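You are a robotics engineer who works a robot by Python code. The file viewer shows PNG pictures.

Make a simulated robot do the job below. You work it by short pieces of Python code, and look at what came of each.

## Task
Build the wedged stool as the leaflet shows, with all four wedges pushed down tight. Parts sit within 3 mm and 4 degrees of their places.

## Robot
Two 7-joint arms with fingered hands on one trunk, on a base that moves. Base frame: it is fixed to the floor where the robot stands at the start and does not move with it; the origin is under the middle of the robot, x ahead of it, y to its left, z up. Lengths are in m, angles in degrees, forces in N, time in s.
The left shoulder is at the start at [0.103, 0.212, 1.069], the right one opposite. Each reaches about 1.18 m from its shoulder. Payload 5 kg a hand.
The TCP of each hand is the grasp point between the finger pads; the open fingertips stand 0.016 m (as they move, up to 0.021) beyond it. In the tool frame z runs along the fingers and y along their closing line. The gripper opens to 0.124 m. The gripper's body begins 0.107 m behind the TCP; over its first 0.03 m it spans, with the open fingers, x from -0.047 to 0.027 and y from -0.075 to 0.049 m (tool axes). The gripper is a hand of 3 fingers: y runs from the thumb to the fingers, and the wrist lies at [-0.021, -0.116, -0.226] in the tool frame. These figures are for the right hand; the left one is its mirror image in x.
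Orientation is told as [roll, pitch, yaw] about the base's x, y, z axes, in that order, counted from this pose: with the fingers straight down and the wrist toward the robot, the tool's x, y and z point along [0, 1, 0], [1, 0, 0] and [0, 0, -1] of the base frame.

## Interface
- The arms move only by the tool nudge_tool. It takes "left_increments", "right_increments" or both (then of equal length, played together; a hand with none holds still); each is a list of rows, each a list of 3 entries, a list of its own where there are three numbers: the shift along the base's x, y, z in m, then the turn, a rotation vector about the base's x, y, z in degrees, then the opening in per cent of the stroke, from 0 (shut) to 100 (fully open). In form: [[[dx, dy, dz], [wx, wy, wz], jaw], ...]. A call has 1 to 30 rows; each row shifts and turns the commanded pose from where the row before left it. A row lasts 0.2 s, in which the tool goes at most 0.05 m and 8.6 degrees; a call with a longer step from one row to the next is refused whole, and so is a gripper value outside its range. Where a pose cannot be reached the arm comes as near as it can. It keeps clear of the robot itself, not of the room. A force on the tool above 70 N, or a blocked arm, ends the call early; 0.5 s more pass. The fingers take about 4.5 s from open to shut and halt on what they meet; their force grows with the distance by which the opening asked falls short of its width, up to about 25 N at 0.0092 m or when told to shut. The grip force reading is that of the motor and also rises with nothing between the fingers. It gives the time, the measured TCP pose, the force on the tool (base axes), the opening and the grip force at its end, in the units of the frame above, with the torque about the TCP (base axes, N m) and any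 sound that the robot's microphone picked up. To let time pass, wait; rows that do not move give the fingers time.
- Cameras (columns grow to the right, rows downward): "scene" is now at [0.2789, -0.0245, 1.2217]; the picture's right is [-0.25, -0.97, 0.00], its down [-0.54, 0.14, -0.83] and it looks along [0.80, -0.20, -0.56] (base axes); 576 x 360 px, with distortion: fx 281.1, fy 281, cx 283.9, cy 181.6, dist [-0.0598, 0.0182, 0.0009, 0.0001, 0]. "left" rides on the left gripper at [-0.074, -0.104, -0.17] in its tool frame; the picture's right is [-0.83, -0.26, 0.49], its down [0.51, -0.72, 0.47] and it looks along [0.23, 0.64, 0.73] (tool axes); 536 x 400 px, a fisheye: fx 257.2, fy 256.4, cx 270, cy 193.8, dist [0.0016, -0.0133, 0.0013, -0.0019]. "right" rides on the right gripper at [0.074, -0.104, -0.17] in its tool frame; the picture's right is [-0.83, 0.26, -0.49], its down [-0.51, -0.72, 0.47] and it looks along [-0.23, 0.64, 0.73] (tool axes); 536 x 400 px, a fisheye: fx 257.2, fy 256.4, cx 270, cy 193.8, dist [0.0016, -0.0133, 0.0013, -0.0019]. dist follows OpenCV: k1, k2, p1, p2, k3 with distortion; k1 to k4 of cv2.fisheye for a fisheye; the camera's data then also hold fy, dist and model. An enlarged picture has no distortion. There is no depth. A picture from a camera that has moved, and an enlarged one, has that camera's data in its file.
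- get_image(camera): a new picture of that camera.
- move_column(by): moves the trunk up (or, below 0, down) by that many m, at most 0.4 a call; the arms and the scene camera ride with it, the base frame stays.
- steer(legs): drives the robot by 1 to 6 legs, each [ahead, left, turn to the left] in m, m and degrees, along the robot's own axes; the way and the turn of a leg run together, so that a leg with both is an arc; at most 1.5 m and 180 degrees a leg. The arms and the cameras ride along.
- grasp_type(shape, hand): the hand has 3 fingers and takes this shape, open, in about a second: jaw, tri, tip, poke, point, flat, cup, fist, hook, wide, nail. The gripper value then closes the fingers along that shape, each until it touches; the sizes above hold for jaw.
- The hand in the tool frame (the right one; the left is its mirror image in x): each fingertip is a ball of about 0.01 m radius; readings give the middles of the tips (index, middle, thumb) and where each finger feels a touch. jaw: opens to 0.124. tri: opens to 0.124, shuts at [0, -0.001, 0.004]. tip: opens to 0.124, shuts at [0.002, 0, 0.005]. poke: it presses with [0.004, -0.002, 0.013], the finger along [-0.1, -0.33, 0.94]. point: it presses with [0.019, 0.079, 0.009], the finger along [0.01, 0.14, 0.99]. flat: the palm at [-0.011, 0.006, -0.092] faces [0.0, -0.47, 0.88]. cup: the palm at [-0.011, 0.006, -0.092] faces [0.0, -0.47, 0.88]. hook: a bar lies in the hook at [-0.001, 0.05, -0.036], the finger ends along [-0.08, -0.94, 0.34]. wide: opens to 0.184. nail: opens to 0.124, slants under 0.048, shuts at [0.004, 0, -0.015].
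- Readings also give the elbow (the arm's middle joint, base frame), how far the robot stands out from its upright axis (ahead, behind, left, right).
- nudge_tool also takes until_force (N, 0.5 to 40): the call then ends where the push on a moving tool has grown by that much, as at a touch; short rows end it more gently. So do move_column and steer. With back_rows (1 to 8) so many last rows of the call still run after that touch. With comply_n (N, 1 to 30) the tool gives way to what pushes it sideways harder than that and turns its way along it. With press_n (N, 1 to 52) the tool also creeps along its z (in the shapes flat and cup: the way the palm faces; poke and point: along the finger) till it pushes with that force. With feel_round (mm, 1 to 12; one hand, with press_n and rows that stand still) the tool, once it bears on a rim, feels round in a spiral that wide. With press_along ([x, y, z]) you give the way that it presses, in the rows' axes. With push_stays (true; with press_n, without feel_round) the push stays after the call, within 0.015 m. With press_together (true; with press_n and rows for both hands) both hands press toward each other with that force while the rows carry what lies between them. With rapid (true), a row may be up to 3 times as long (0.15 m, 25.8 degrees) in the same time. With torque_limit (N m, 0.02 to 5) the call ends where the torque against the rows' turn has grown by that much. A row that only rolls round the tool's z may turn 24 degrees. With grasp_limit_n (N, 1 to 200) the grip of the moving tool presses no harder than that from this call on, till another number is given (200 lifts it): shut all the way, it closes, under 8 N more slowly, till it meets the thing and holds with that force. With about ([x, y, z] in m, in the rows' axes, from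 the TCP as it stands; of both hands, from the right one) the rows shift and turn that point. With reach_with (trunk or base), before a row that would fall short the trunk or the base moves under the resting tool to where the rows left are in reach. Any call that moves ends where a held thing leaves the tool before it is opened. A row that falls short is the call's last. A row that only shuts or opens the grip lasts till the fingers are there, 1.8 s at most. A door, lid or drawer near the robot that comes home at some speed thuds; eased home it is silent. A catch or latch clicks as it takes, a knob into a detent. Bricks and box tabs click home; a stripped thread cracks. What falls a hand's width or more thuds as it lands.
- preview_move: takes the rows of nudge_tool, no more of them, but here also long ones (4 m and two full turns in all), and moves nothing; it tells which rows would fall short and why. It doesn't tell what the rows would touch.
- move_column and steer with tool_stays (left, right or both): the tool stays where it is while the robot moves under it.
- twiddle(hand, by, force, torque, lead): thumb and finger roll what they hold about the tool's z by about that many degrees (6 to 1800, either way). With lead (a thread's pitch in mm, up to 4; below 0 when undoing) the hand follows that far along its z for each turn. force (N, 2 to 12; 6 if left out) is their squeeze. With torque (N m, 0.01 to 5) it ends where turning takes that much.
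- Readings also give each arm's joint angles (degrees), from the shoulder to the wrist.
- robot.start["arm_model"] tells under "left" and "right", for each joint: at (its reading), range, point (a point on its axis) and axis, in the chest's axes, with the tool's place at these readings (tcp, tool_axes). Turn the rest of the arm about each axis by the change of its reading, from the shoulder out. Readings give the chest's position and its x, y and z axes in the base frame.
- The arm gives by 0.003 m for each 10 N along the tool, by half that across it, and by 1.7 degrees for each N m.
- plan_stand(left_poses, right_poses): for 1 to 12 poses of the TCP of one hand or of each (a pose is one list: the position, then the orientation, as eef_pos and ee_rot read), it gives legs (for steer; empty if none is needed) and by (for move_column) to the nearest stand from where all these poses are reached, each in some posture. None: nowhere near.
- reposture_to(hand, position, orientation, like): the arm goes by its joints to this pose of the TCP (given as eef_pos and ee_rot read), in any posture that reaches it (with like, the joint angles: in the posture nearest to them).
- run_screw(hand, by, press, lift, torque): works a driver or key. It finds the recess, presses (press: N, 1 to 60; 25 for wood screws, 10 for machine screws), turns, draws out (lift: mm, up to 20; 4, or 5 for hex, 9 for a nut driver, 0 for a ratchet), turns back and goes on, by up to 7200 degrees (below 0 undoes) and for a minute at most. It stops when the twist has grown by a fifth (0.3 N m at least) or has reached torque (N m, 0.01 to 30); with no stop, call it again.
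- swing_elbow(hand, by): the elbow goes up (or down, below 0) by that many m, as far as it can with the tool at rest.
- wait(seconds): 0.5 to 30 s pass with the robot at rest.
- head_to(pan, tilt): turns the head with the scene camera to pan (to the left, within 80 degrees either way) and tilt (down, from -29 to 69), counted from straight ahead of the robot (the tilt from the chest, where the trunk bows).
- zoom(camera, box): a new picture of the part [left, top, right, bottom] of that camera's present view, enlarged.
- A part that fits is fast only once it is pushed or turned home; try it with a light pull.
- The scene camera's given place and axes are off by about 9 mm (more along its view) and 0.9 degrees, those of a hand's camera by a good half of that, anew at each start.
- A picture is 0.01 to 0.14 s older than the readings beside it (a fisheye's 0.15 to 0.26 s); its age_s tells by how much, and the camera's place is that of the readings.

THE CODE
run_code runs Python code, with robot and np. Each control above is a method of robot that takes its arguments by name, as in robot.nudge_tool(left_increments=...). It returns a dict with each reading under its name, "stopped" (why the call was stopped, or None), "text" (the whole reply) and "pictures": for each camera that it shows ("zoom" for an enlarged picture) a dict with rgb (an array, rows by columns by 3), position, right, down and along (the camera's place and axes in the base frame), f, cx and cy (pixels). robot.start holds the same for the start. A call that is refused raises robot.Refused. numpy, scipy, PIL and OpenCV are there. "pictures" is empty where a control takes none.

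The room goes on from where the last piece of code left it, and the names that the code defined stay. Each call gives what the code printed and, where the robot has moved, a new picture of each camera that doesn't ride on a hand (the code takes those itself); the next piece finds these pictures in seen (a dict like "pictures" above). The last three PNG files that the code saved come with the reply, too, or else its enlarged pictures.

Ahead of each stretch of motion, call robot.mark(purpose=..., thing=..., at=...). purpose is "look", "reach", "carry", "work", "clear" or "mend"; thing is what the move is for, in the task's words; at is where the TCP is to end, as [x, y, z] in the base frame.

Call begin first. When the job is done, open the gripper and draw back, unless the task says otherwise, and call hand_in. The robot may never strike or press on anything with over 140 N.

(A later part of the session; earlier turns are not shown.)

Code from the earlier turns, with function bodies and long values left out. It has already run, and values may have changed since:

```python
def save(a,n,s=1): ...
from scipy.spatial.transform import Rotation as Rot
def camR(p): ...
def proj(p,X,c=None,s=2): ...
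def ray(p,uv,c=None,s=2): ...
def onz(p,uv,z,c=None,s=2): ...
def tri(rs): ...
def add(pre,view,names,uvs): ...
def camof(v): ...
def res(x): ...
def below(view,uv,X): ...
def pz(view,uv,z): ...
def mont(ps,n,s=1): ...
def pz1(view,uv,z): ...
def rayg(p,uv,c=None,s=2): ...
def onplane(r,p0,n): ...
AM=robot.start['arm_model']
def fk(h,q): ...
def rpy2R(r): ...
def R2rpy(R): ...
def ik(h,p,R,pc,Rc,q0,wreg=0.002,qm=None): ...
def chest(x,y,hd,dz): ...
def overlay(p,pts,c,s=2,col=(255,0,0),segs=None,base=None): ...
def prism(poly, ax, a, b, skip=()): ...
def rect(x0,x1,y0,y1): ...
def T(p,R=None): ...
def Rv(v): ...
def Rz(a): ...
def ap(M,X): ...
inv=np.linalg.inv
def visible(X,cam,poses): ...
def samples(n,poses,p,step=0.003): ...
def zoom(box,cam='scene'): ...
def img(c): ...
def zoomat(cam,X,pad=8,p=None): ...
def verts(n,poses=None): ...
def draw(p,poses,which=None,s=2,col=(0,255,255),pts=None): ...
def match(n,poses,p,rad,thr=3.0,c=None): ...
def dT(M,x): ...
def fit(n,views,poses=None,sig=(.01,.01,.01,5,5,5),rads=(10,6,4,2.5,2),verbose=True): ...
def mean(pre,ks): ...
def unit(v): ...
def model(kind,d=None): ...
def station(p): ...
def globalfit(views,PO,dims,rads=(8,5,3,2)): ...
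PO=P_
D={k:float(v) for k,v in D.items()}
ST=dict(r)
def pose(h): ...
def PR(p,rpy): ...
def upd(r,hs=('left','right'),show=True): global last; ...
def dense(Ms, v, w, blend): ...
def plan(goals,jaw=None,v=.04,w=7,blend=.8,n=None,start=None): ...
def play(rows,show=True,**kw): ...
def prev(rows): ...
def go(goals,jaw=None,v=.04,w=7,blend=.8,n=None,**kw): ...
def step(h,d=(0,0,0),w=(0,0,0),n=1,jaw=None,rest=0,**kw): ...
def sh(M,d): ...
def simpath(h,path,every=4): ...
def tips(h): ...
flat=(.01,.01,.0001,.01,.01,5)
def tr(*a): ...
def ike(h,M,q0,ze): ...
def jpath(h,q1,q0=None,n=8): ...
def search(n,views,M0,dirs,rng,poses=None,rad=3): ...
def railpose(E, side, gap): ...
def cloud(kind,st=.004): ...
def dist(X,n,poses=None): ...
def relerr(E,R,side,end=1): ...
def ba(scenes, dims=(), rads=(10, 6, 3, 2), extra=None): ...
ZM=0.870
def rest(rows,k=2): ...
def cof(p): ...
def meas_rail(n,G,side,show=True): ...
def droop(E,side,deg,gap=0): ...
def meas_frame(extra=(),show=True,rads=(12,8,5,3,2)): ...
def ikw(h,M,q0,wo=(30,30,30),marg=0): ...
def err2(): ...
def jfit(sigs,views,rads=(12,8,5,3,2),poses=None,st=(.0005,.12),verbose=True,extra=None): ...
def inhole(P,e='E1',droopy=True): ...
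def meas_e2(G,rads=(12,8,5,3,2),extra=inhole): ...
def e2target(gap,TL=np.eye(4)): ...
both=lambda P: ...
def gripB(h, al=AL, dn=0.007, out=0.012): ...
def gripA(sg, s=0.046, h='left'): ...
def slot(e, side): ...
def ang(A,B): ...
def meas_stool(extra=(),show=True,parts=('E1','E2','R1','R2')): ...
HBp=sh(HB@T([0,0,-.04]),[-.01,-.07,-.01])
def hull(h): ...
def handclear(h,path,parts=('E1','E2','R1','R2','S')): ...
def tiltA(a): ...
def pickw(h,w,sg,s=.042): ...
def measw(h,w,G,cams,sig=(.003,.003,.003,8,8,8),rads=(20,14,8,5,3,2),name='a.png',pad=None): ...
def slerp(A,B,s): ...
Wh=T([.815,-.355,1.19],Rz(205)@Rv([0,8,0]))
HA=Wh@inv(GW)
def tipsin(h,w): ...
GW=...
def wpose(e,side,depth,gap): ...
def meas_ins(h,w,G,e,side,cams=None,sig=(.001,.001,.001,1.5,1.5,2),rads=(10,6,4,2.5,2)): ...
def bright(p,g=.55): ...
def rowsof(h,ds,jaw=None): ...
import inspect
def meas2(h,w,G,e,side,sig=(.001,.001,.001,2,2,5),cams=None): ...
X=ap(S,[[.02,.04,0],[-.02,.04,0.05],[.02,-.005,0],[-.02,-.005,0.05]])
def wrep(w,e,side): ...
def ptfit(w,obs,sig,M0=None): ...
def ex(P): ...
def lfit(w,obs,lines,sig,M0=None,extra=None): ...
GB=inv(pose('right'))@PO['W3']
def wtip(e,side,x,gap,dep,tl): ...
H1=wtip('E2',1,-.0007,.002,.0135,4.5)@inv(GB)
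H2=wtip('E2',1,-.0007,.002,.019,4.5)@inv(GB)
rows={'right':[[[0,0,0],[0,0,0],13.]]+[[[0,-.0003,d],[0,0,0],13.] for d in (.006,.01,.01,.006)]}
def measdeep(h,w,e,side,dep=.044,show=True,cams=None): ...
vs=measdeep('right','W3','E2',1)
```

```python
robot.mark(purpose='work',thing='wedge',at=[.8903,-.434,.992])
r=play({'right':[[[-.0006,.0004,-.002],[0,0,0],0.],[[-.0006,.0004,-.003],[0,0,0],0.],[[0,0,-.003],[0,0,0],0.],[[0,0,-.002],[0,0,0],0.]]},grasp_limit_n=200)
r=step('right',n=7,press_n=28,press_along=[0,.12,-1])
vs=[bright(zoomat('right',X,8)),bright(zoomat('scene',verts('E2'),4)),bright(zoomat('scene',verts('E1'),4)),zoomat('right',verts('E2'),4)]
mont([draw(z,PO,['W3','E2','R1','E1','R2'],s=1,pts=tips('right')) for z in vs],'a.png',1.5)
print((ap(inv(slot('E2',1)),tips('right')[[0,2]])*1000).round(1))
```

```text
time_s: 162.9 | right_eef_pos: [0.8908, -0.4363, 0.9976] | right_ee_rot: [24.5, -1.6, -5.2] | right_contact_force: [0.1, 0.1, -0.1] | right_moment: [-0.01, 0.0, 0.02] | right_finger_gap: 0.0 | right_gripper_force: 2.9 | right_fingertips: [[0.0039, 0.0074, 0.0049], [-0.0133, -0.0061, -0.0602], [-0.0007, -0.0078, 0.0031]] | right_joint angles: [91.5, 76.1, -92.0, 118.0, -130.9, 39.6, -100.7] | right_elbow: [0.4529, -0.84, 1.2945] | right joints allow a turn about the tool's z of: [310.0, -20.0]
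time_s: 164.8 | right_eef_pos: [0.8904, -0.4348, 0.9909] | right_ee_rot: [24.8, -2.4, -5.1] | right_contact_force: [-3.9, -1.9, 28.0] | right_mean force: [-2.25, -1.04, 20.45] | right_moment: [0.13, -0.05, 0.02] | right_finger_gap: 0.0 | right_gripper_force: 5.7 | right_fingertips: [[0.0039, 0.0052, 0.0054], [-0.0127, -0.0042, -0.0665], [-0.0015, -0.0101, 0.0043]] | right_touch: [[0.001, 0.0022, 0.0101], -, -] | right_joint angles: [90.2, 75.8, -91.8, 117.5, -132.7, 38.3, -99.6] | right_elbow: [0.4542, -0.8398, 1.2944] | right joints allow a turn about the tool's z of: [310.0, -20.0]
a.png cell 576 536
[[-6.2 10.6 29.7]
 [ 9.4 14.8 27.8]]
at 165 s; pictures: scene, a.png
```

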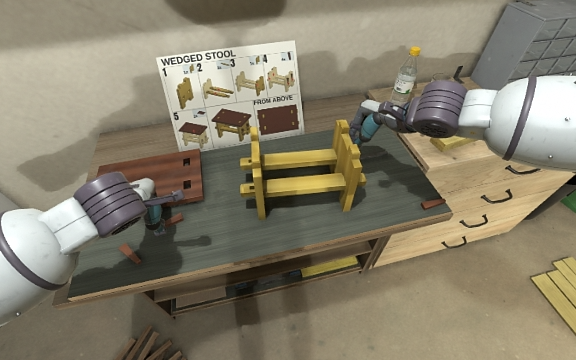

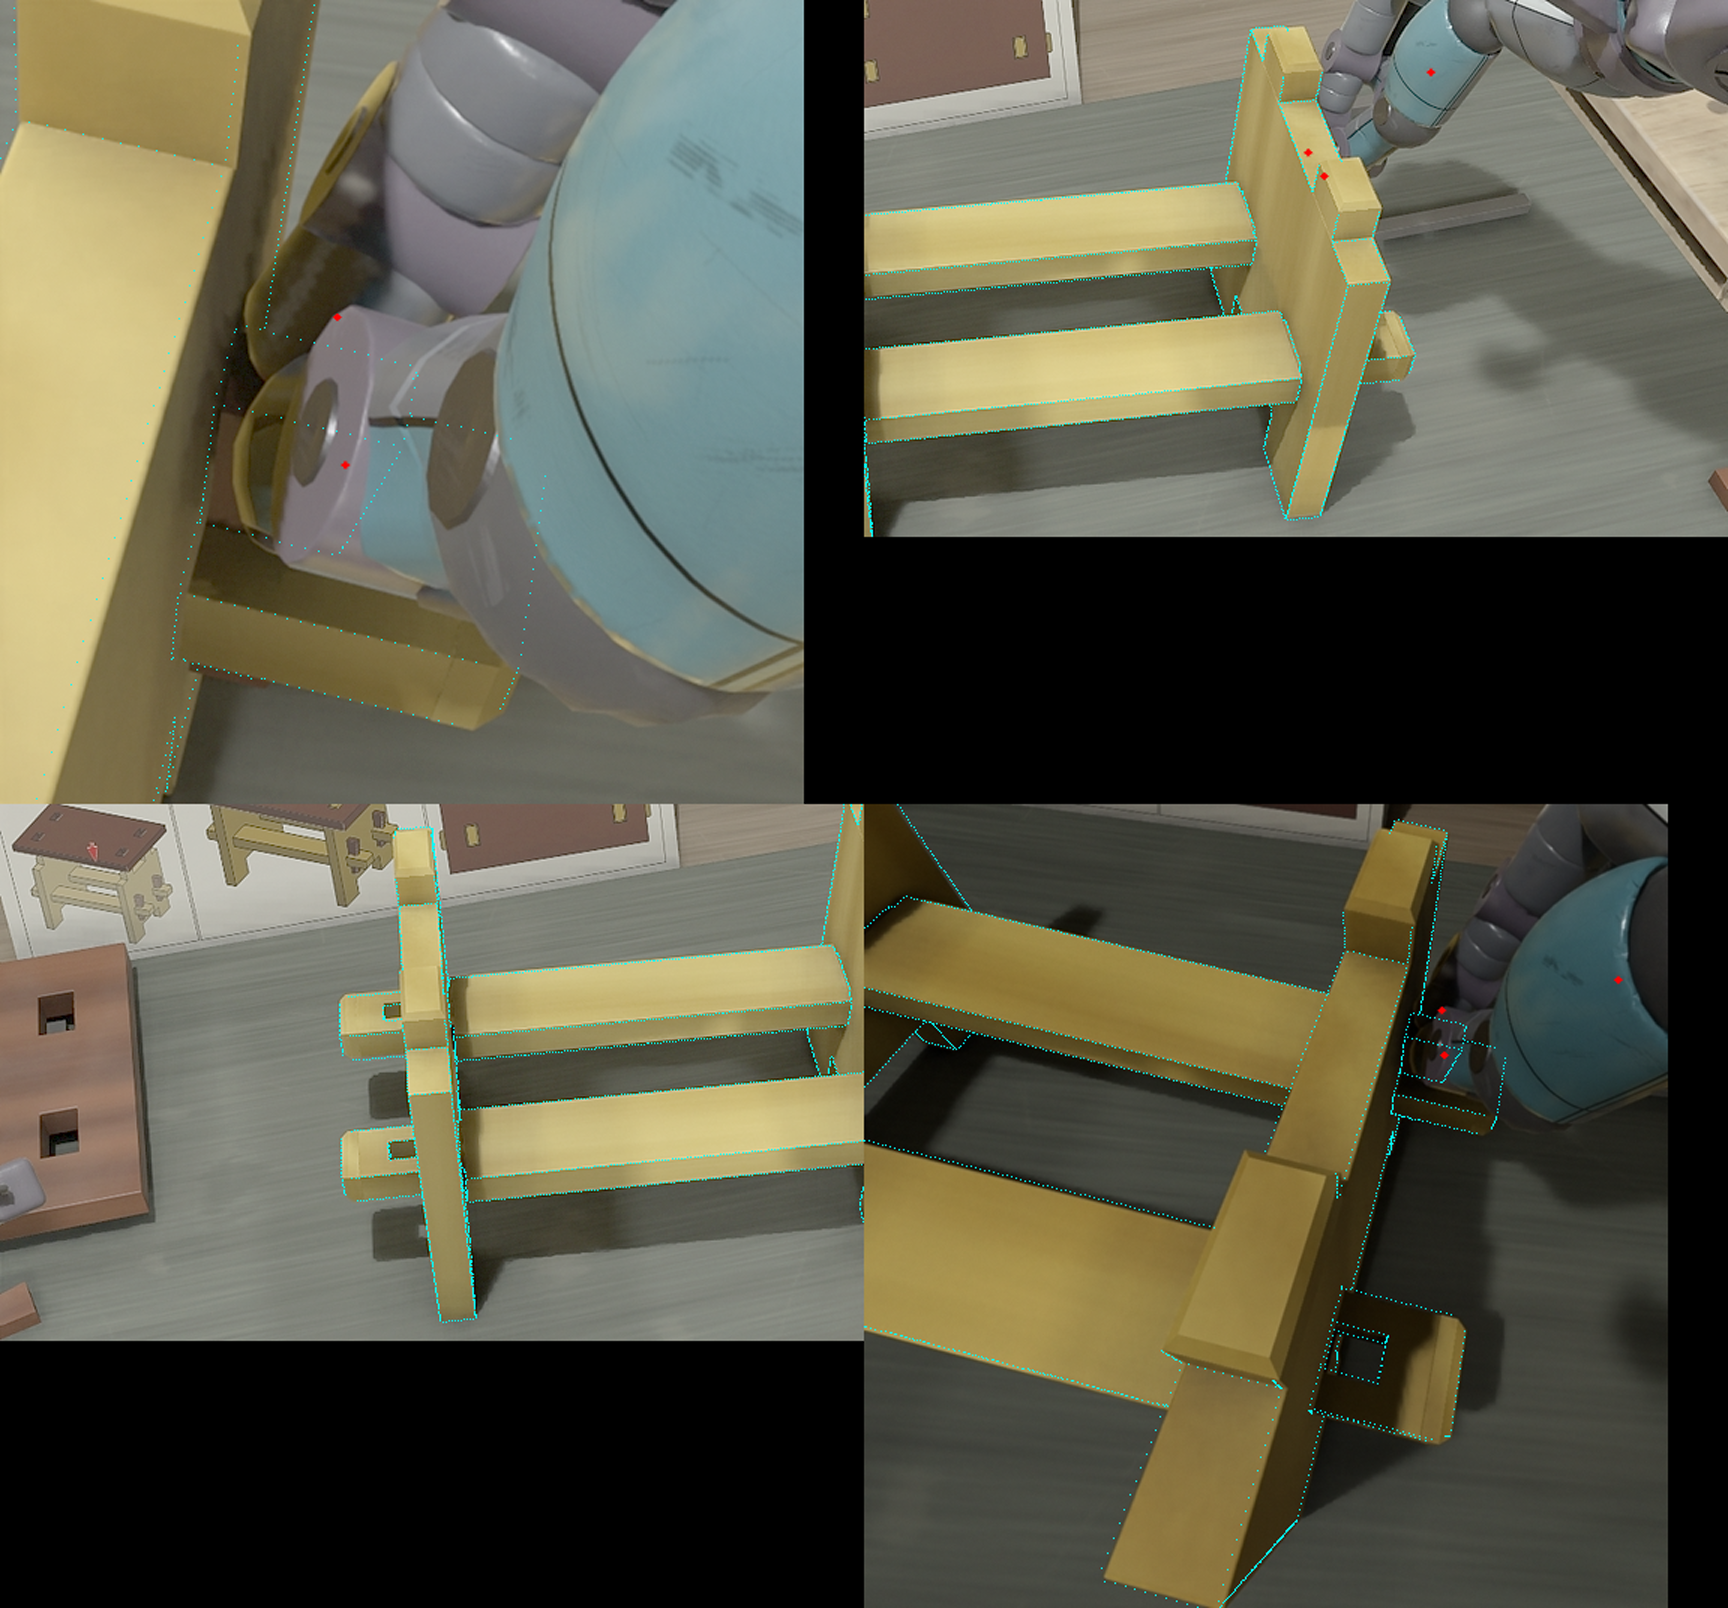

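```python
print(ap(inv(slot('E2',1))@pose('right'),ST['right_touch'][0])*1000)
M0=PO['W2'].copy()
vs=[bright(zoomat('left',verts('W2'),20)),bright(zoomat('scene',verts('W2'),10))]
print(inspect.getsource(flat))
PO.update(jfit({'W2':(.003,.003,.0001,.05,.05,3)},vs,rads=(14,8,5,3,2)))
mont([draw(z,PO,['W2','S'],s=1,pts=tips('left')) for z in vs],'a.png',1.3)
print(tipsin('left','W2')); print(Wh[:3],HA[:3,3],R2rpy(HA[:3,:3]),HBp[:3,3],R2rpy(HBp[:3,:3])); print(GW[:3]); print(inv(gripA(-1))[:3])
```

```text
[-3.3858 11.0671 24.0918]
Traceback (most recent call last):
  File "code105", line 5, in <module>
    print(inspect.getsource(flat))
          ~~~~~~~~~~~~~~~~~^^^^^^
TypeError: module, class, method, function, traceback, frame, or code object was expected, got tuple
at 165 s; pictures: 692_zoom.png, 694_zoom.png
```

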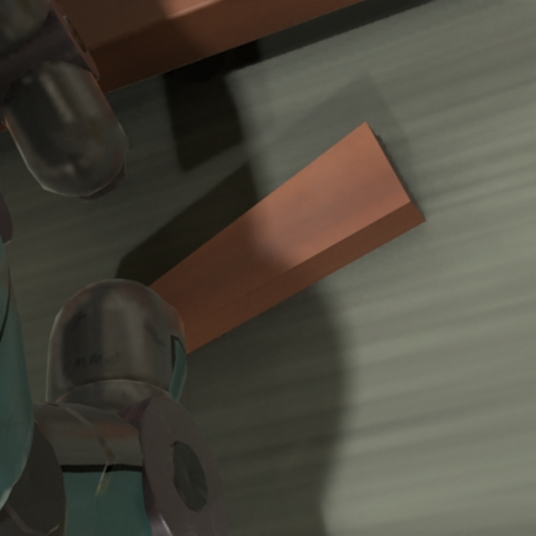

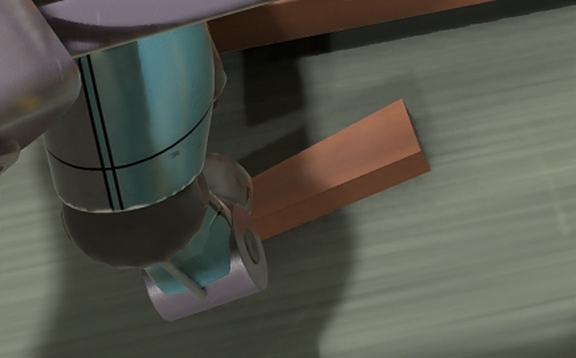

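```python
print(flat)
PO.update(jfit({'W2':(.003,.003,.0001,.05,.05,3)},vs,rads=(14,8,5,3,2)))
mont([draw(z,PO,['W2','S'],s=1,pts=tips('left')) for z in vs],'a.png',1.3)
print(tipsin('left','W2')); print(Wh[:3],HA[:3,3],R2rpy(HA[:3,:3]),HBp[:3,3],R2rpy(HBp[:3,:3])); print(GW[:3]); print(inv(gripA(-1))[:3])
```

```text
(0.01, 0.01, 0.0001, 0.01, 0.01, 5)
W2 d mm [0.5 0.8 0. ] deg [-0.   0.   0.2] [31, 28]
med 0.23
a.png cell 576 536
[[-43.7  25.4 -46.1]
 [-46.2 -17.2 -49.1]]
[[-0.8975  0.4226 -0.1261  0.815 ]
 [-0.4185 -0.9063 -0.0588 -0.355 ]
 [-0.1392  0.      0.9903  1.19  ]] [ 0.8158 -0.3658  1.143 ] [-87.1886   4.0005 -67.2959] [ 0.831  -0.4466  1.2229] [25.9228  0.     25.    ]
[[ 0.0719 -0.0898 -0.9934 -0.0448]
 [ 0.0383  0.9955 -0.0872 -0.0124]
 [ 0.9967 -0.0317  0.075  -0.0048]]
[[-0.     -0.0711 -0.9975 -0.0494]
 [ 0.      0.9975 -0.0711 -0.01  ]
 [ 1.      0.      0.     -0.012 ]]
at 165 s; pictures: a.png
```

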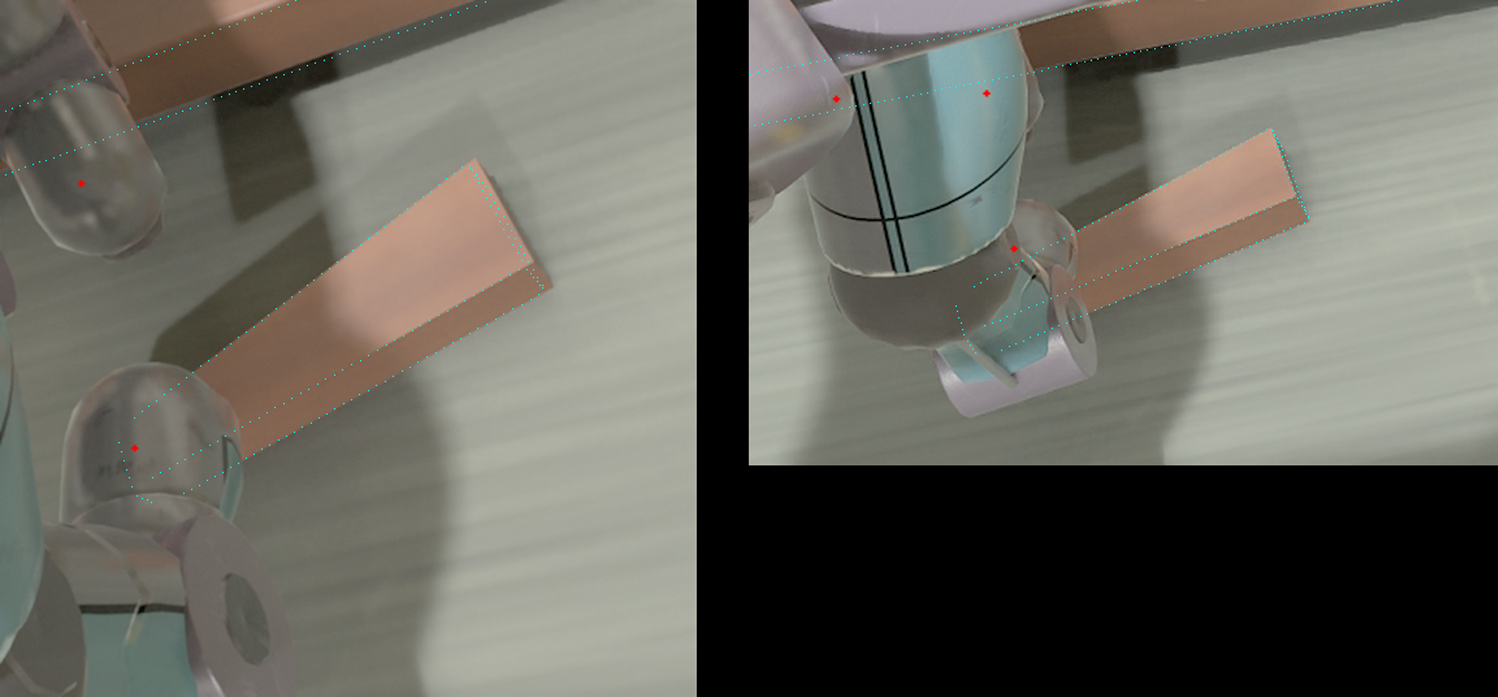

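```python
h='left'; w='W2'; s=.046
H=pose(h); m=tips(h)[[0,2]].mean(0); wd=D['w0']+(D['w1']-D['w0'])*s/D['wl']; c=ap(PO[w],[0,wd/2-.001,-s]); c[2]=ZM+.0155
HL=sh(H,c-m); print(HL[:3,3])
R0=pose('right')
rows,path=plan({'left':HL,'right':[sh(R0,[0,-.008,.06]),HBp]},jaw={'right':lambda s:0 if s<.1 else 26},v=.035)
print(len(rows['left']),handclear('right',path['right'])); t=prev(rows)
if 'every row' in t:
    robot.mark(purpose='reach',thing='wedge',at=[float(x) for x in HL[:3,3]])
    r=play(rest(rows,1))
    print(tipsin('left','W2'))
    vs=[bright(zoomat('left',verts('W2'),40)),bright(zoomat('scene',verts('W2'),20))]
    mont([draw(z,PO,['W2','S'],s=1,pts=tips('left')) for z in vs],'a.png',1.3)
```

```text
[0.7772 0.0667 0.8698]
9 [0.004 0.005 0.009 0.012 0.031 0.062 0.094 0.127 0.147 0.157]
preview: every row is in reach
left fingertips at the last pose, as now bent (base frame): [[0.801, 0.068, 0.883], [0.771, 0.076, 0.926], [0.76, 0.055, 0.886]]
right fingertips at the last pose, as now bent (base frame): [[0.833, -0.438, 1.207], [0.845, -0.483, 1.263], [0.821, -0.449, 1.206]]
time_s: 168.0 | left_eef_pos: [0.7778, 0.0647, 0.8719] | left_ee_rot: [-0.4, -0.5, 19.7] | left_contact_force: [-3.9, 0.1, 3.8] | left_moment: [0.08, -0.29, 0.03] | left_finger_gap: 0.0217 | left_gripper_force: 0.1 | left_fingertips: [[-0.0051, 0.022, -0.0145], [0.0135, -0.0039, -0.0555], [-0.0032, -0.0206, -0.0169]] | left_touch: [[-0.0046, 0.0573, -0.0279], -, -] | left_joint angles: [57.0, 52.4, -64.9, 122.4, 21.2, -82.5, 78.7] | left_elbow: [0.3927, 0.3963, 1.1052] | right_eef_pos: [0.8297, -0.4459, 1.2086] | right_ee_rot: [25.5, 0.9, 24.7] | right_contact_force: [-0.7, 0.3, -1.0] | right_moment: [0.03, 0.01, 0.02] | right_finger_gap: 0.0282 | right_gripper_force: 0.0 | right_fingertips: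 [[0.0014, 0.0245, 0.0058], [-0.0132, -0.0041, -0.0569], [-0.0007, -0.0269, 0.0039]] | right_joint angles: [105.7, 80.7, -80.5, 114.7, -74.5, 56.6, -158.2] | right_elbow: [0.4217, -0.8552, 1.3416] | left joints allow a turn about the tool's z of: [250.0, -90.0] | right joints allow a turn about the tool's z of: [340.0, -10.0]
[[-11.6  26.7 -42.4]
 [-13.6 -15.9 -45.5]]
a.png cell 576 536
at 168 s; pictures: scene, a.png
```

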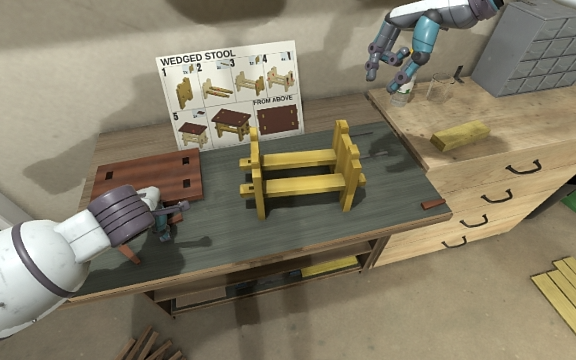

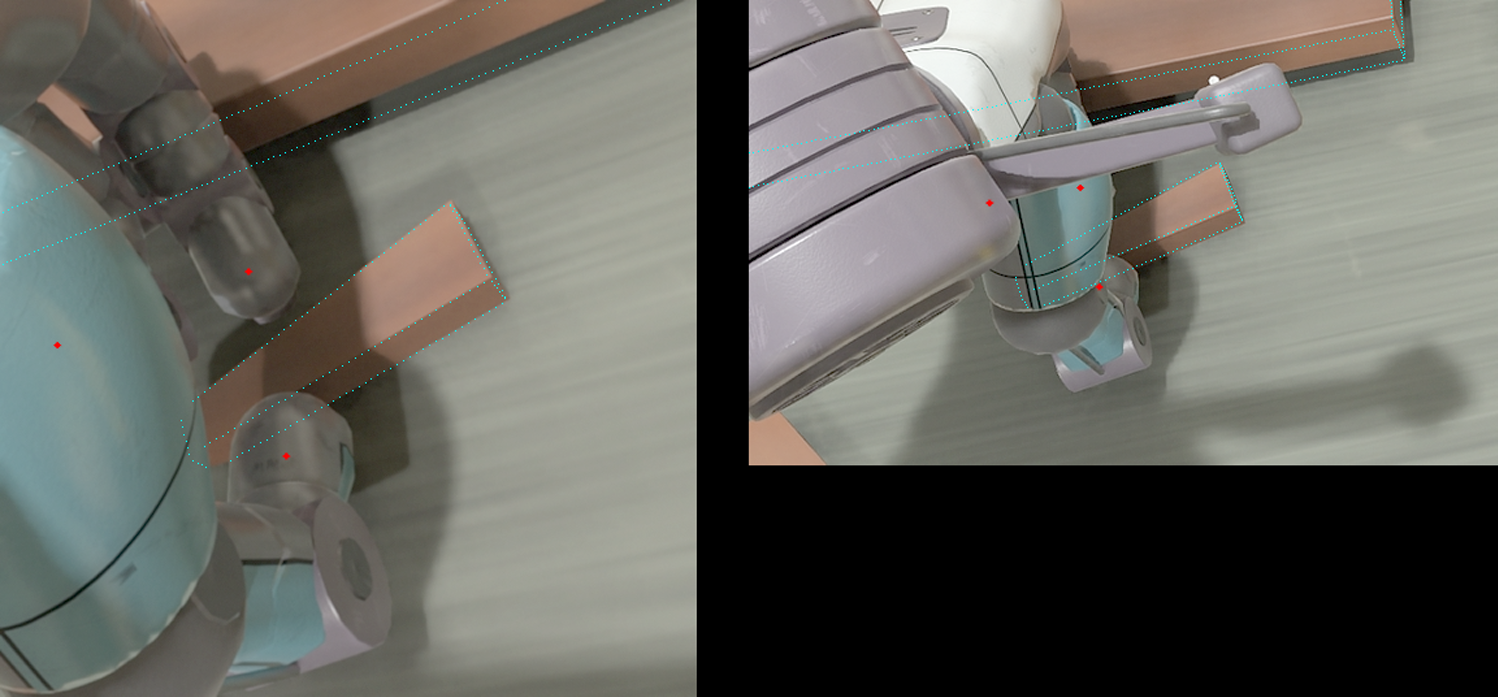

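```python
yv=pose('left')[:3,1]
step('left',-yv*.0035+[0,0,-.0015],n=1,rest=1)
step('left',n=4,press_n=3,press_along=[0,0,-1]); print(tipsin('left','W2'))
```

```text
time_s: 168.7 | left_eef_pos: [0.7755, 0.0639, 0.8685] | left_ee_rot: [-0.5, -0.2, 19.9] | left_contact_force: [-1.5, 0.5, 1.5] | left_moment: [0.05, -0.08, 0.0] | left_finger_gap: 0.0215 | left_gripper_force: 0.1 | left_fingertips: [[-0.0045, 0.0212, -0.0148], [0.0135, -0.0039, -0.0555], [-0.0032, -0.0206, -0.0169]] | left_touch: [[-0.0052, 0.0577, -0.0315], -, -] | left_joint angles: [56.7, 52.5, -64.9, 122.5, 21.3, -82.6, 78.8] | left_elbow: [0.3876, 0.3995, 1.1046] | left joints allow a turn about the tool's z of: [250.0, -90.0]
time_s: 169.7 | left_eef_pos: [0.7752, 0.0658, 0.8681] | left_ee_rot: [-0.5, -0.2, 19.9] | left_contact_force: [0.2, -0.3, 0.9] | left_mean force: [-1.0, -0.33, 1.58] | left_moment: [-0.02, -0.09, 0.01] | left_finger_gap: 0.022 | left_gripper_force: 0.1 | left_fingertips: [[-0.0043, 0.0203, -0.0152], [0.0134, -0.004, -0.0571], [-0.0032, -0.0206, -0.0169]] | left_touch: [[-0.0041, 0.0569, -0.032], -, -] | left_joint angles: [56.6, 52.5, -64.9, 122.4, 21.2, -82.5, 78.8] | left_elbow: [0.3907, 0.3997, 1.1014] | left joints allow a turn about the tool's z of: [250.0, -90.0]
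[[ -8.4  23.1 -45.3]
 [ -9.9 -17.8 -47.4]]
at 170 s; pictures: scene
```

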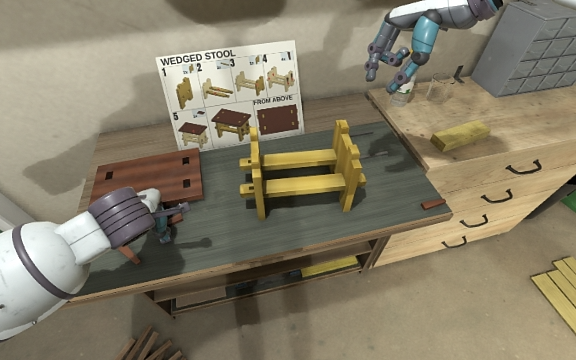

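```python
step('left',-yv*.001+[0,0,-.002],n=3,press_n=4,press_along=[0,0,-1]); print(tipsin('left','W2'))
step('left',n=2,jaw=0,press_n=3,press_along=[0,0,-1],grasp_limit_n=5); print(tipsin('left','W2'))
G=inv(pose('left'))@PO['W2']
robot.mark(purpose='carry',thing='wedge',at=[float(x) for x in HA[:3,3]])
r=step('left',[-.002,0,.024],n=3,rest=2)
G=T([0,-.004,0])@G
GW2,vs=measw('left','W2',G,['left','scene'],sig=(.004,.004,.003,8,8,10),rads=(30,20,14,8,5,3,2)); print(tipsin('left','W2'))
```

```text
time_s: 170.7 | left_eef_pos: [0.7752, 0.0641, 0.8658] | left_ee_rot: [-0.3, -0.5, 19.8] | left_contact_force: [-3.4, -0.4, 3.0] | left_moment: [0.09, -0.35, 0.04] | left_finger_gap: 0.022 | left_gripper_force: 0.1 | left_fingertips: [[-0.0043, 0.0203, -0.0152], [0.013, -0.0033, -0.0565], [-0.0032, -0.0206, -0.0169]] | left_touch: [[-0.0043, 0.0606, -0.0336], -, -] | left_joint angles: [56.3, 52.5, -65.0, 122.4, 20.6, -82.2, 79.1] | left_elbow: [0.3872, 0.3978, 1.1045] | left joints allow a turn about the tool's z of: [250.0, -90.0]
[[ -6.2  22.4 -43.6]
 [ -7.5 -18.5 -45.8]]
time_s: 172.2 | left_eef_pos: [0.7759, 0.0642, 0.8645] | left_ee_rot: [-0.4, 0.1, 19.7] | left_contact_force: [0.6, 0.6, 1.5] | left_mean force: [0.83, -0.4, 2.2] | left_moment: [0.01, -0.03, 0.01] | left_finger_gap: 0.0107 | left_gripper_force: 5.0 | left_fingertips: [[-0.0064, 0.0141, -0.014], [0.0118, -0.0051, -0.0647], [-0.0029, -0.0154, -0.0168]] | left_touch: [[-0.0083, 0.0075, -0.0118], -, [-0.0029, -0.0072, -0.0157]] | left_joint angles: [56.4, 52.4, -65.0, 122.2, 21.1, -82.2, 78.8] | left_elbow: [0.3911, 0.3994, 1.1019] | left joints allow a turn about the tool's z of: [250.0, -90.0]
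[[ -3.5  16.9 -41.5]
 [ -6.3 -12.4 -45.8]]
time_s: 173.3 | left_eef_pos: [0.7722, 0.0634, 0.8872] | left_ee_rot: [-0.4, 0.1, 19.8] | left_contact_force: [-1.4, -0.6, 0.5] | left_mean force: [-0.47, -0.26, -0.04] | left_moment: [0.01, -0.01, -0.01] | left_finger_gap: 0.0102 | left_gripper_force: 4.9 | left_fingertips: [[-0.0064, 0.0141, -0.014], [0.0122, -0.0036, -0.0673], [-0.0029, -0.0154, -0.0168]] | left_touch: [[-0.0064, 0.0058, -0.0152], -, [-0.0035, -0.007, -0.016]] | left_joint angles: [57.4, 52.9, -63.8, 124.1, 22.9, -84.5, 78.3] | left_elbow: [0.3909, 0.4009, 1.1117] | left joints allow a turn about the tool's z of: [250.0, -40.0]
W2 d mm [-5.6 -1.5  0.5] deg [ 0.37  2.37 -5.26] [58, 49]
med 0.24
a.png cell 576 536
[[ 0.0287 -0.063  -0.9976 -0.0479]
 [-0.0341  0.9974 -0.064  -0.0114]
 [ 0.999   0.0358  0.0265 -0.0106]]
[[ -3.1  22.7 -43.1]
 [ -4.8  -7.  -44.8]]
at 173 s; pictures: scene, a.png
```

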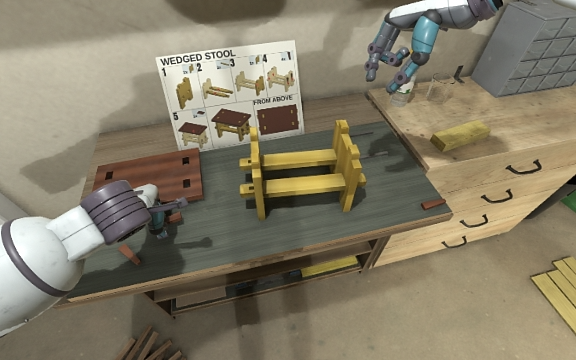

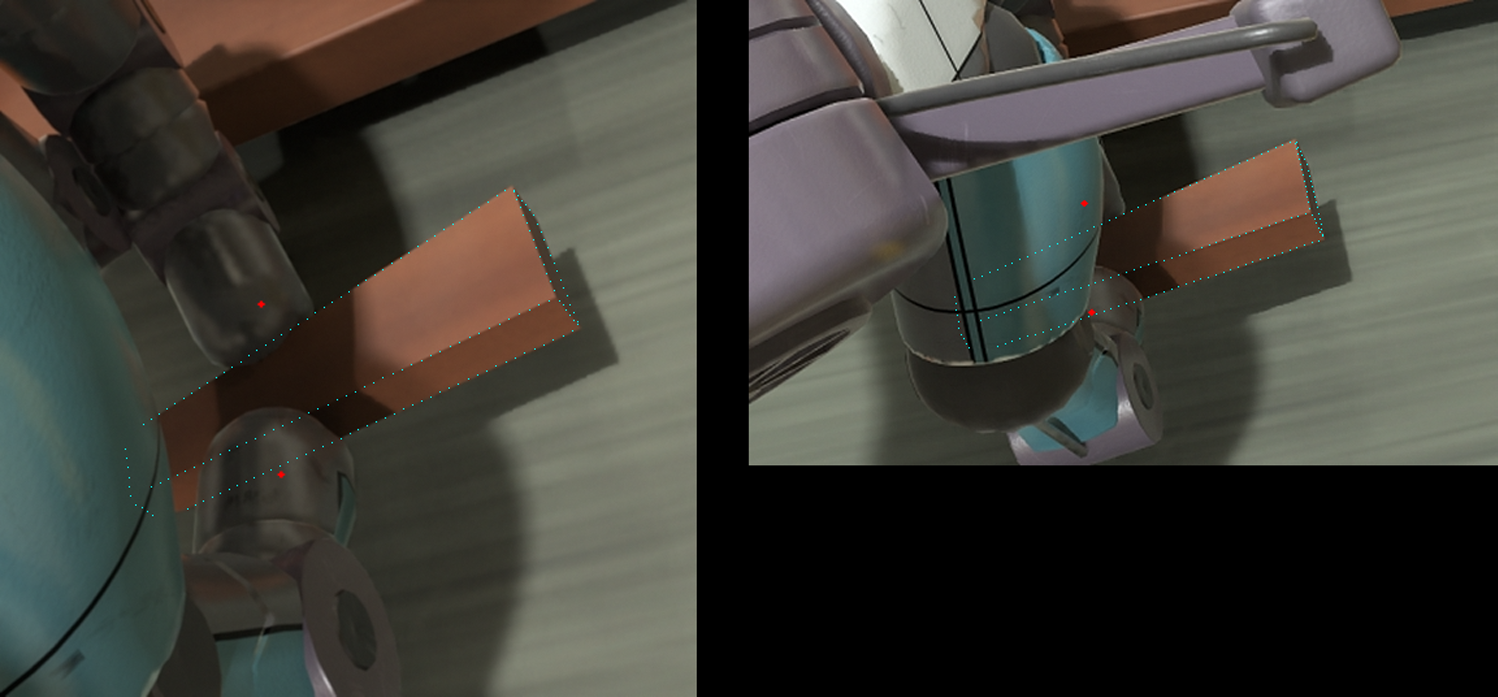

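```python
GW=GW2; HA=Wh@inv(GW); H0=pose('left')
print(HA[:3,3],R2rpy(HA[:3,:3]),pose('right')[:3,3])
try: R15=slerp(H0,HA,.15)
except Exception as e: print(e)
def sl(A,B,t):
    R=slerp(A,B,t); return R[:3,:3]
rows,path=plan({'left':[T(H0[:3,3]+[0,.015,.10],sl(H0,HA,.15)),T([.80,-.14,1.13],sl(H0,HA,.55)),HA]},v=.04,w=7)
print(len(rows['left']),handclear('left',path['left'])); t=prev(rows)
```

```text
[ 0.8144 -0.3649  1.1407] [-83.5099   3.3607 -62.5529] [ 0.8306 -0.4436  1.2086]
19 [0.002 0.01  0.031 0.064 0.093 0.111 0.129 0.137 0.108 0.084 0.071 0.065 0.06  0.062 0.063 0.071 0.069 0.064 0.056 0.052]
preview: every row is in reach
left fingertips at the last pose, as now bent (base frame): [[0.834, -0.371, 1.148], [0.874, -0.329, 1.137], [0.822, -0.343, 1.147]]
at 173 s; pictures: scene
```

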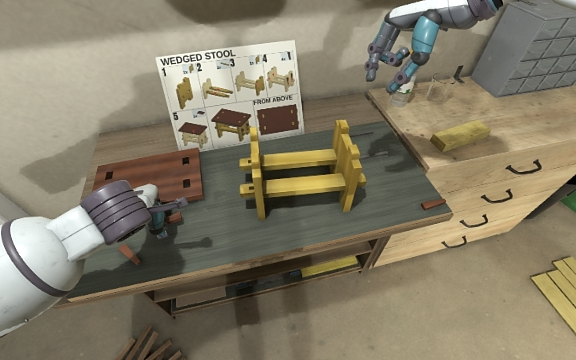

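```python
robot.mark(purpose='carry',thing='wedge',at=[float(x) for x in HA[:3,3]])
r=play(rest(rows,2))
GW,vs=measw('left','W2',GW,['left','right','scene']); print(tipsin('left','W2')); print(PO['W2'][:3])
HB=PO['W2']@gripB('right',dn=.008,out=.0112)@T([0,.0007,0]); print(HB[:3,3],R2rpy(HB[:3,:3]))
```

```text
time_s: 177.6 | left_eef_pos: [0.8153, -0.3639, 1.1432] | left_ee_rot: [-83.3, 3.2, -62.4] | left_contact_force: [-0.4, 0.5, -0.2] | left_mean force: [-0.22, -0.28, -0.23] | left_moment: [0.0, 0.0, -0.01] | left_finger_gap: 0.0101 | left_gripper_force: 5.3 | left_fingertips: [[-0.0064, 0.0141, -0.014], [0.0122, -0.0036, -0.0673], [-0.0029, -0.0154, -0.0168]] | left_touch: [[-0.006, 0.0072, -0.0145], -, [-0.0034, -0.007, -0.0163]] | left_joint angles: [68.0, 5.5, -46.2, 71.1, 119.2, -81.8, 16.0] | left_elbow: [0.6021, 0.0806, 1.0591] | left joints allow a turn about the tool's z of: [80.0, -120.0]
W2 d mm [ 0.1 -0.3  0.5] deg [-1.18  0.46 -0.07] [63, 65, 79]
med 0.2
a.png cell 576 536
[[ 0.0127 -0.0783 -0.9969 -0.0484]
 [-0.0342  0.9963 -0.0787 -0.0111]
 [ 0.9993  0.0351  0.0099 -0.0107]]
[[ -3.7  21.7 -43.8]
 [ -5.4  -8.  -45. ]]
[[-0.8974  0.4238 -0.1226  0.8158]
 [-0.4225 -0.9056 -0.0378 -0.3542]
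 [-0.1271  0.0179  0.9917  1.193 ]]
[ 0.8236 -0.3677  1.1888] [28.9656 -7.3    25.2092]
at 178 s; pictures: scene, a.png
```

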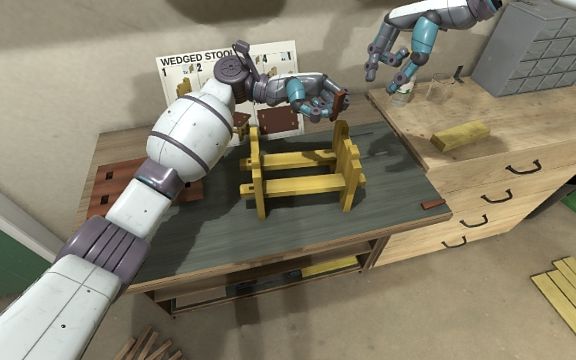

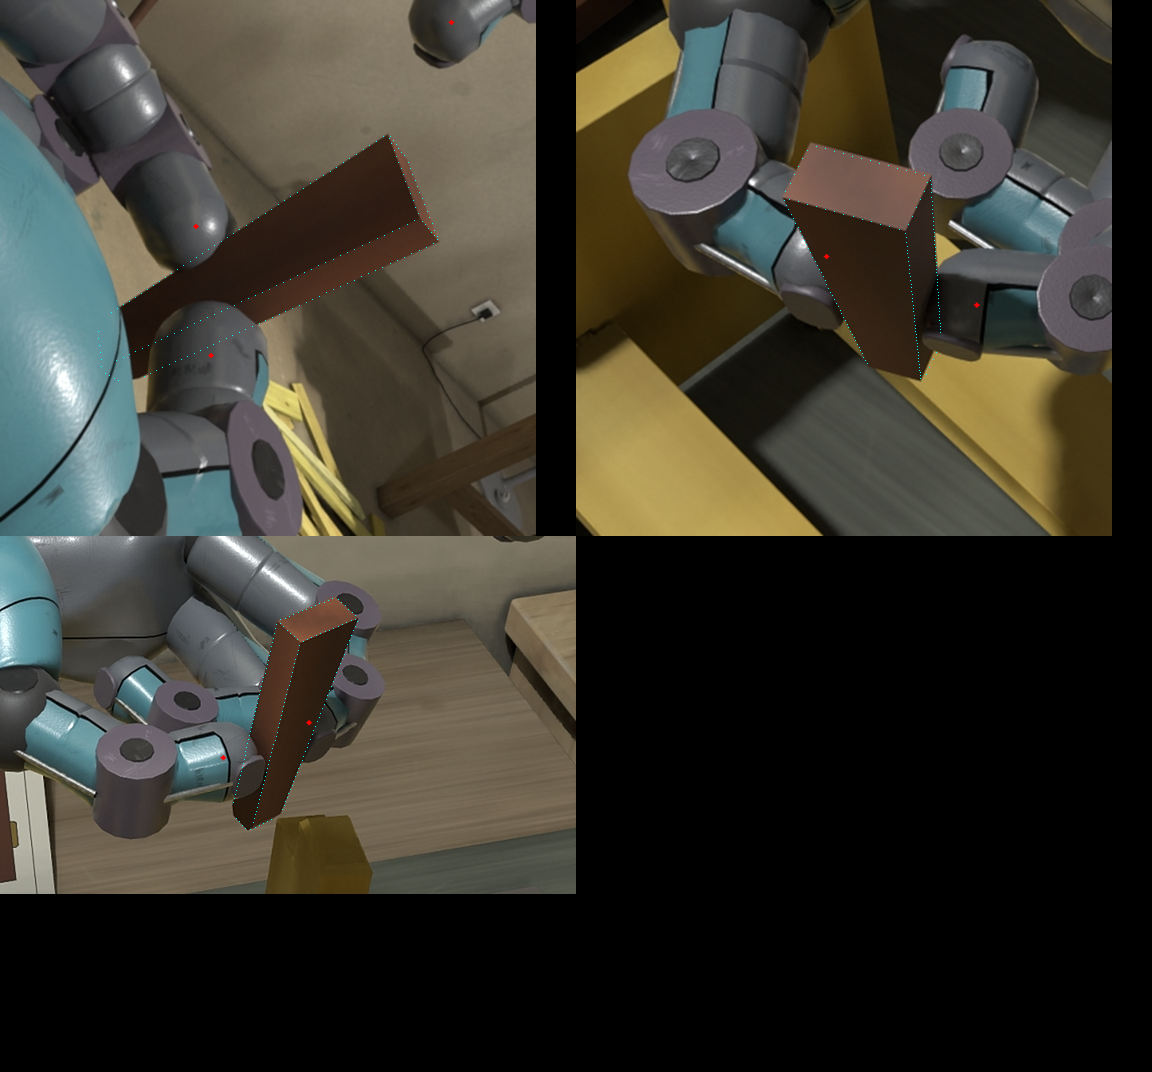

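```python
HB=PO['W2']@gripB('right',dn=.008,out=.0118)@T([0,.0007,0])
rows,path=plan({'right':[HB@T([0,0,-.03]),HB]},jaw={'right':22},v=.025)
t=prev(rows)
if 'every row' in t:
    robot.mark(purpose='reach',thing='wedge',at=[float(x) for x in HB[:3,3]])
    r=play(rest(rows,2))
    GW,vs=measw('left','W2',GW,['left','right','scene'],sig=(.001,.001,.001,2,2,2),rads=(10,6,4,2.5)); print(tipsin('right','W2'))
```

```text
preview: every row is in reach
right fingertips at the last pose, as now bent (base frame): [[0.845, -0.354, 1.188], [0.831, -0.408, 1.232], [0.799, -0.378, 1.183]]
time_s: 179.9 | right_eef_pos: [0.8234, -0.369, 1.19] | right_ee_rot: [29.0, -7.6, 25.2] | right_contact_force: [0.0, -0.9, -0.3] | right_mean force: [0.31, -0.19, -0.19] | right_moment: [0.02, 0.02, -0.04] | right_finger_gap: 0.0259 | right_gripper_force: 0.0 | right_fingertips: [[0.0021, 0.0241, 0.0059], [-0.0132, -0.0041, -0.0569], [0.0, -0.0249, 0.0036]] | right_joint angles: [100.5, 79.2, -80.7, 121.6, -81.9, 41.9, -151.4] | right_elbow: [0.4355, -0.8525, 1.3293] | right joints allow a turn about the tool's z of: [340.0, -10.0]
W2 d mm [-0.7 -0.7  0.4] deg [-0.07  0.05 -0.27] [60, 38, 79]
med 0.28
a.png cell 576 536
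[[ 0.0116 -0.0795 -0.9968 -0.0488]
 [-0.0389  0.996  -0.0799 -0.0108]
 [ 0.9992  0.0397  0.0084 -0.0098]]
[[-25.1  11.9  -8.1]
 [ 23.9  15.   -7.4]]
at 180 s; pictures: scene, a.png
```

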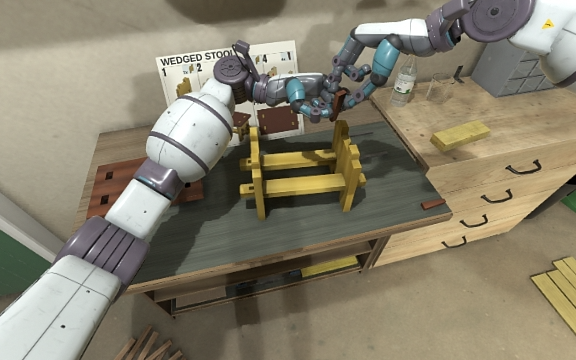

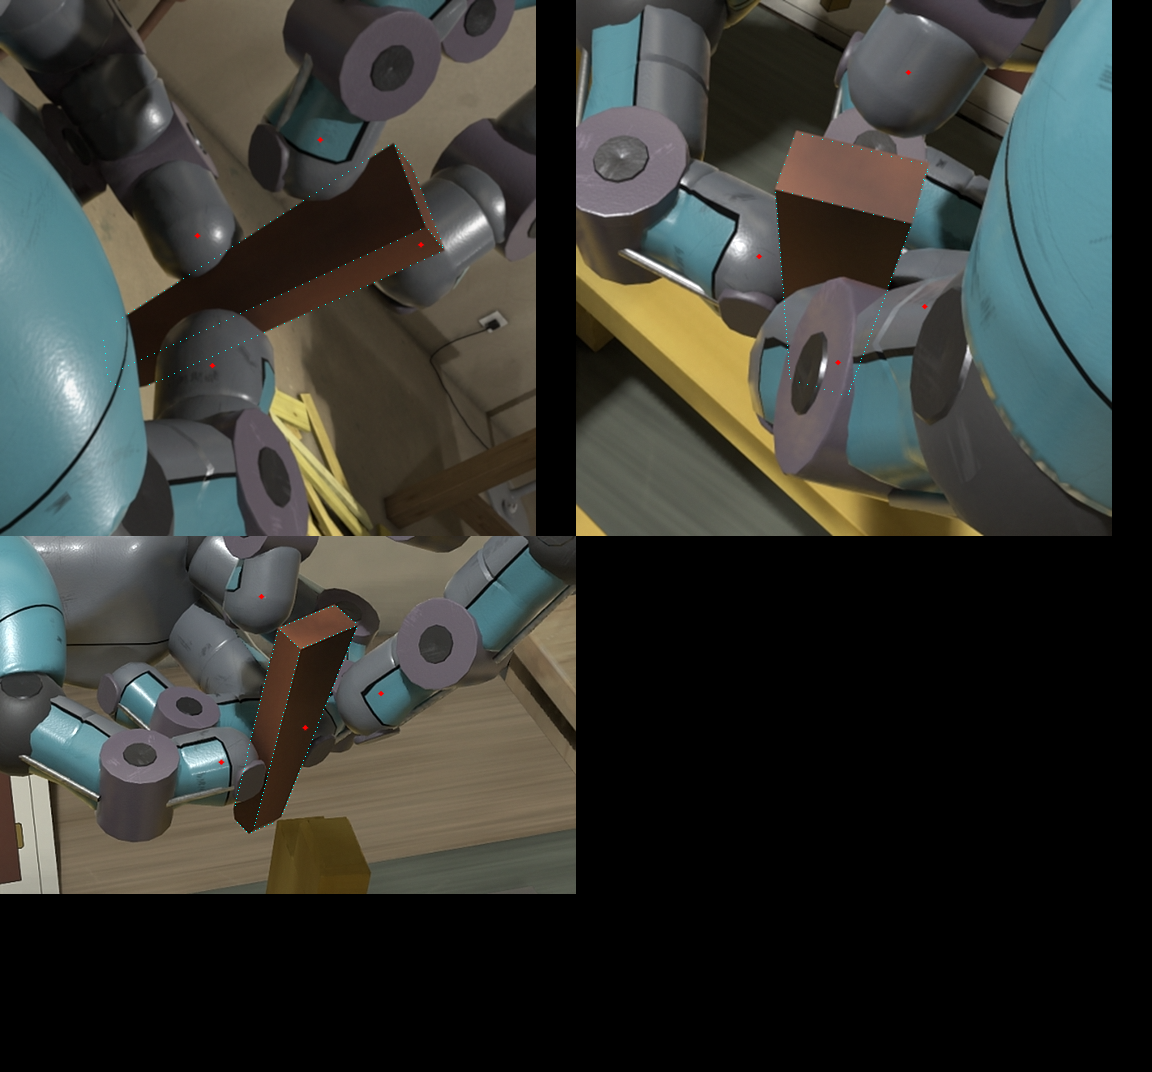

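```python
step('right',jaw=0,rest=1,grasp_limit_n=15)
if ST.get('right_touch') and ST['right_touch'][0] is not None and ST['right_touch'][2] is not None and 'right_touch' in ST['text']:
    H0=pose('left'); Hn=H0@T([0,0,-.04])
    robot.mark(purpose='clear',thing='wedge',at=[float(x) for x in Hn[:3,3]])
    rows,path=plan({'left':Hn},jaw={'left':21},v=.02)
    rows['left']=[[[0,0,0],[0,0,0],21.]]+rows['left']
    r=play(rest(rows,1))
    GB,vs=measw('right','W2',None,['left','right','scene']); print(tipsin('right','W2')); print(Rot.from_matrix((gripB('right')@GB)[:3,:3]).as_rotvec(degrees=True))
print(AM['left']['range'],AM['right']['range'])
```

```text
time_s: 181.8 | right_eef_pos: [0.8234, -0.3691, 1.1897] | right_ee_rot: [29.0, -7.6, 25.2] | right_contact_force: [-0.1, -0.2, -0.8] | right_mean force: [-0.07, 0.1, -0.07] | right_moment: [-0.01, -0.03, -0.04] | right_finger_gap: 0.0042 | right_gripper_force: 14.7 | right_fingertips: [[0.0039, 0.0096, 0.0064], [-0.0127, -0.0041, -0.0673], [0.0001, -0.0136, 0.0023]] | right_touch: [[0.0041, 0.0042, 0.0052], -, [0.001, -0.0061, 0.0033]] | right_joint angles: [100.5, 79.2, -80.7, 121.6, -81.9, 41.9, -151.4] | right_elbow: [0.4355, -0.8525, 1.3293] | right joints allow a turn about the tool's z of: [340.0, -10.0]
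time_s: 184.4 | left_eef_pos: [0.8494, -0.3468, 1.1458] | left_ee_rot: [-83.3, 3.3, -62.2] | left_contact_force: [-0.2, 0.3, 0.1] | left_moment: [0.01, 0.05, -0.02] | left_finger_gap: 0.0266 | left_gripper_force: 0.0 | left_fingertips: [[-0.005, 0.0216, -0.0151], [0.0129, -0.0048, -0.0568], [-0.0025, -0.0242, -0.0172]] | left_joint angles: [70.6, 4.3, -44.9, 64.1, 119.9, -85.4, 13.1] | left_elbow: [0.6165, 0.0731, 1.0801] | left joints allow a turn about the tool's z of: [70.0, -110.0]
W2 d mm [-2.2 -1.3  0.7] deg [-0.24 -1.14  9.  ] [57, 21, 80]
med 0.22
a.png cell 576 536
[[-0.1416 -0.8593  0.4915  0.0171]
 [-0.9878  0.1552 -0.0132 -0.0033]
 [-0.0649 -0.4874 -0.8707  0.0037]]
[[-11.1  12.   -9. ]
 [ 12.7  13.6  -7. ]]
[-0.4945  0.8009  8.9231]
[[-66.0, 170.0], [-23.0, 147.0], [-147.0, 147.0], [2.0, 144.0], [-164.0, 164.0], [-115.0, 115.0], [-172.0, 172.0]] [[-66.0, 170.0], [-23.0, 147.0], [-147.0, 147.0], [2.0, 144.0], [-164.0, 164.0], [-115.0, 115.0], [-172.0, 172.0]]
at 184 s; pictures: scene, a.png
```

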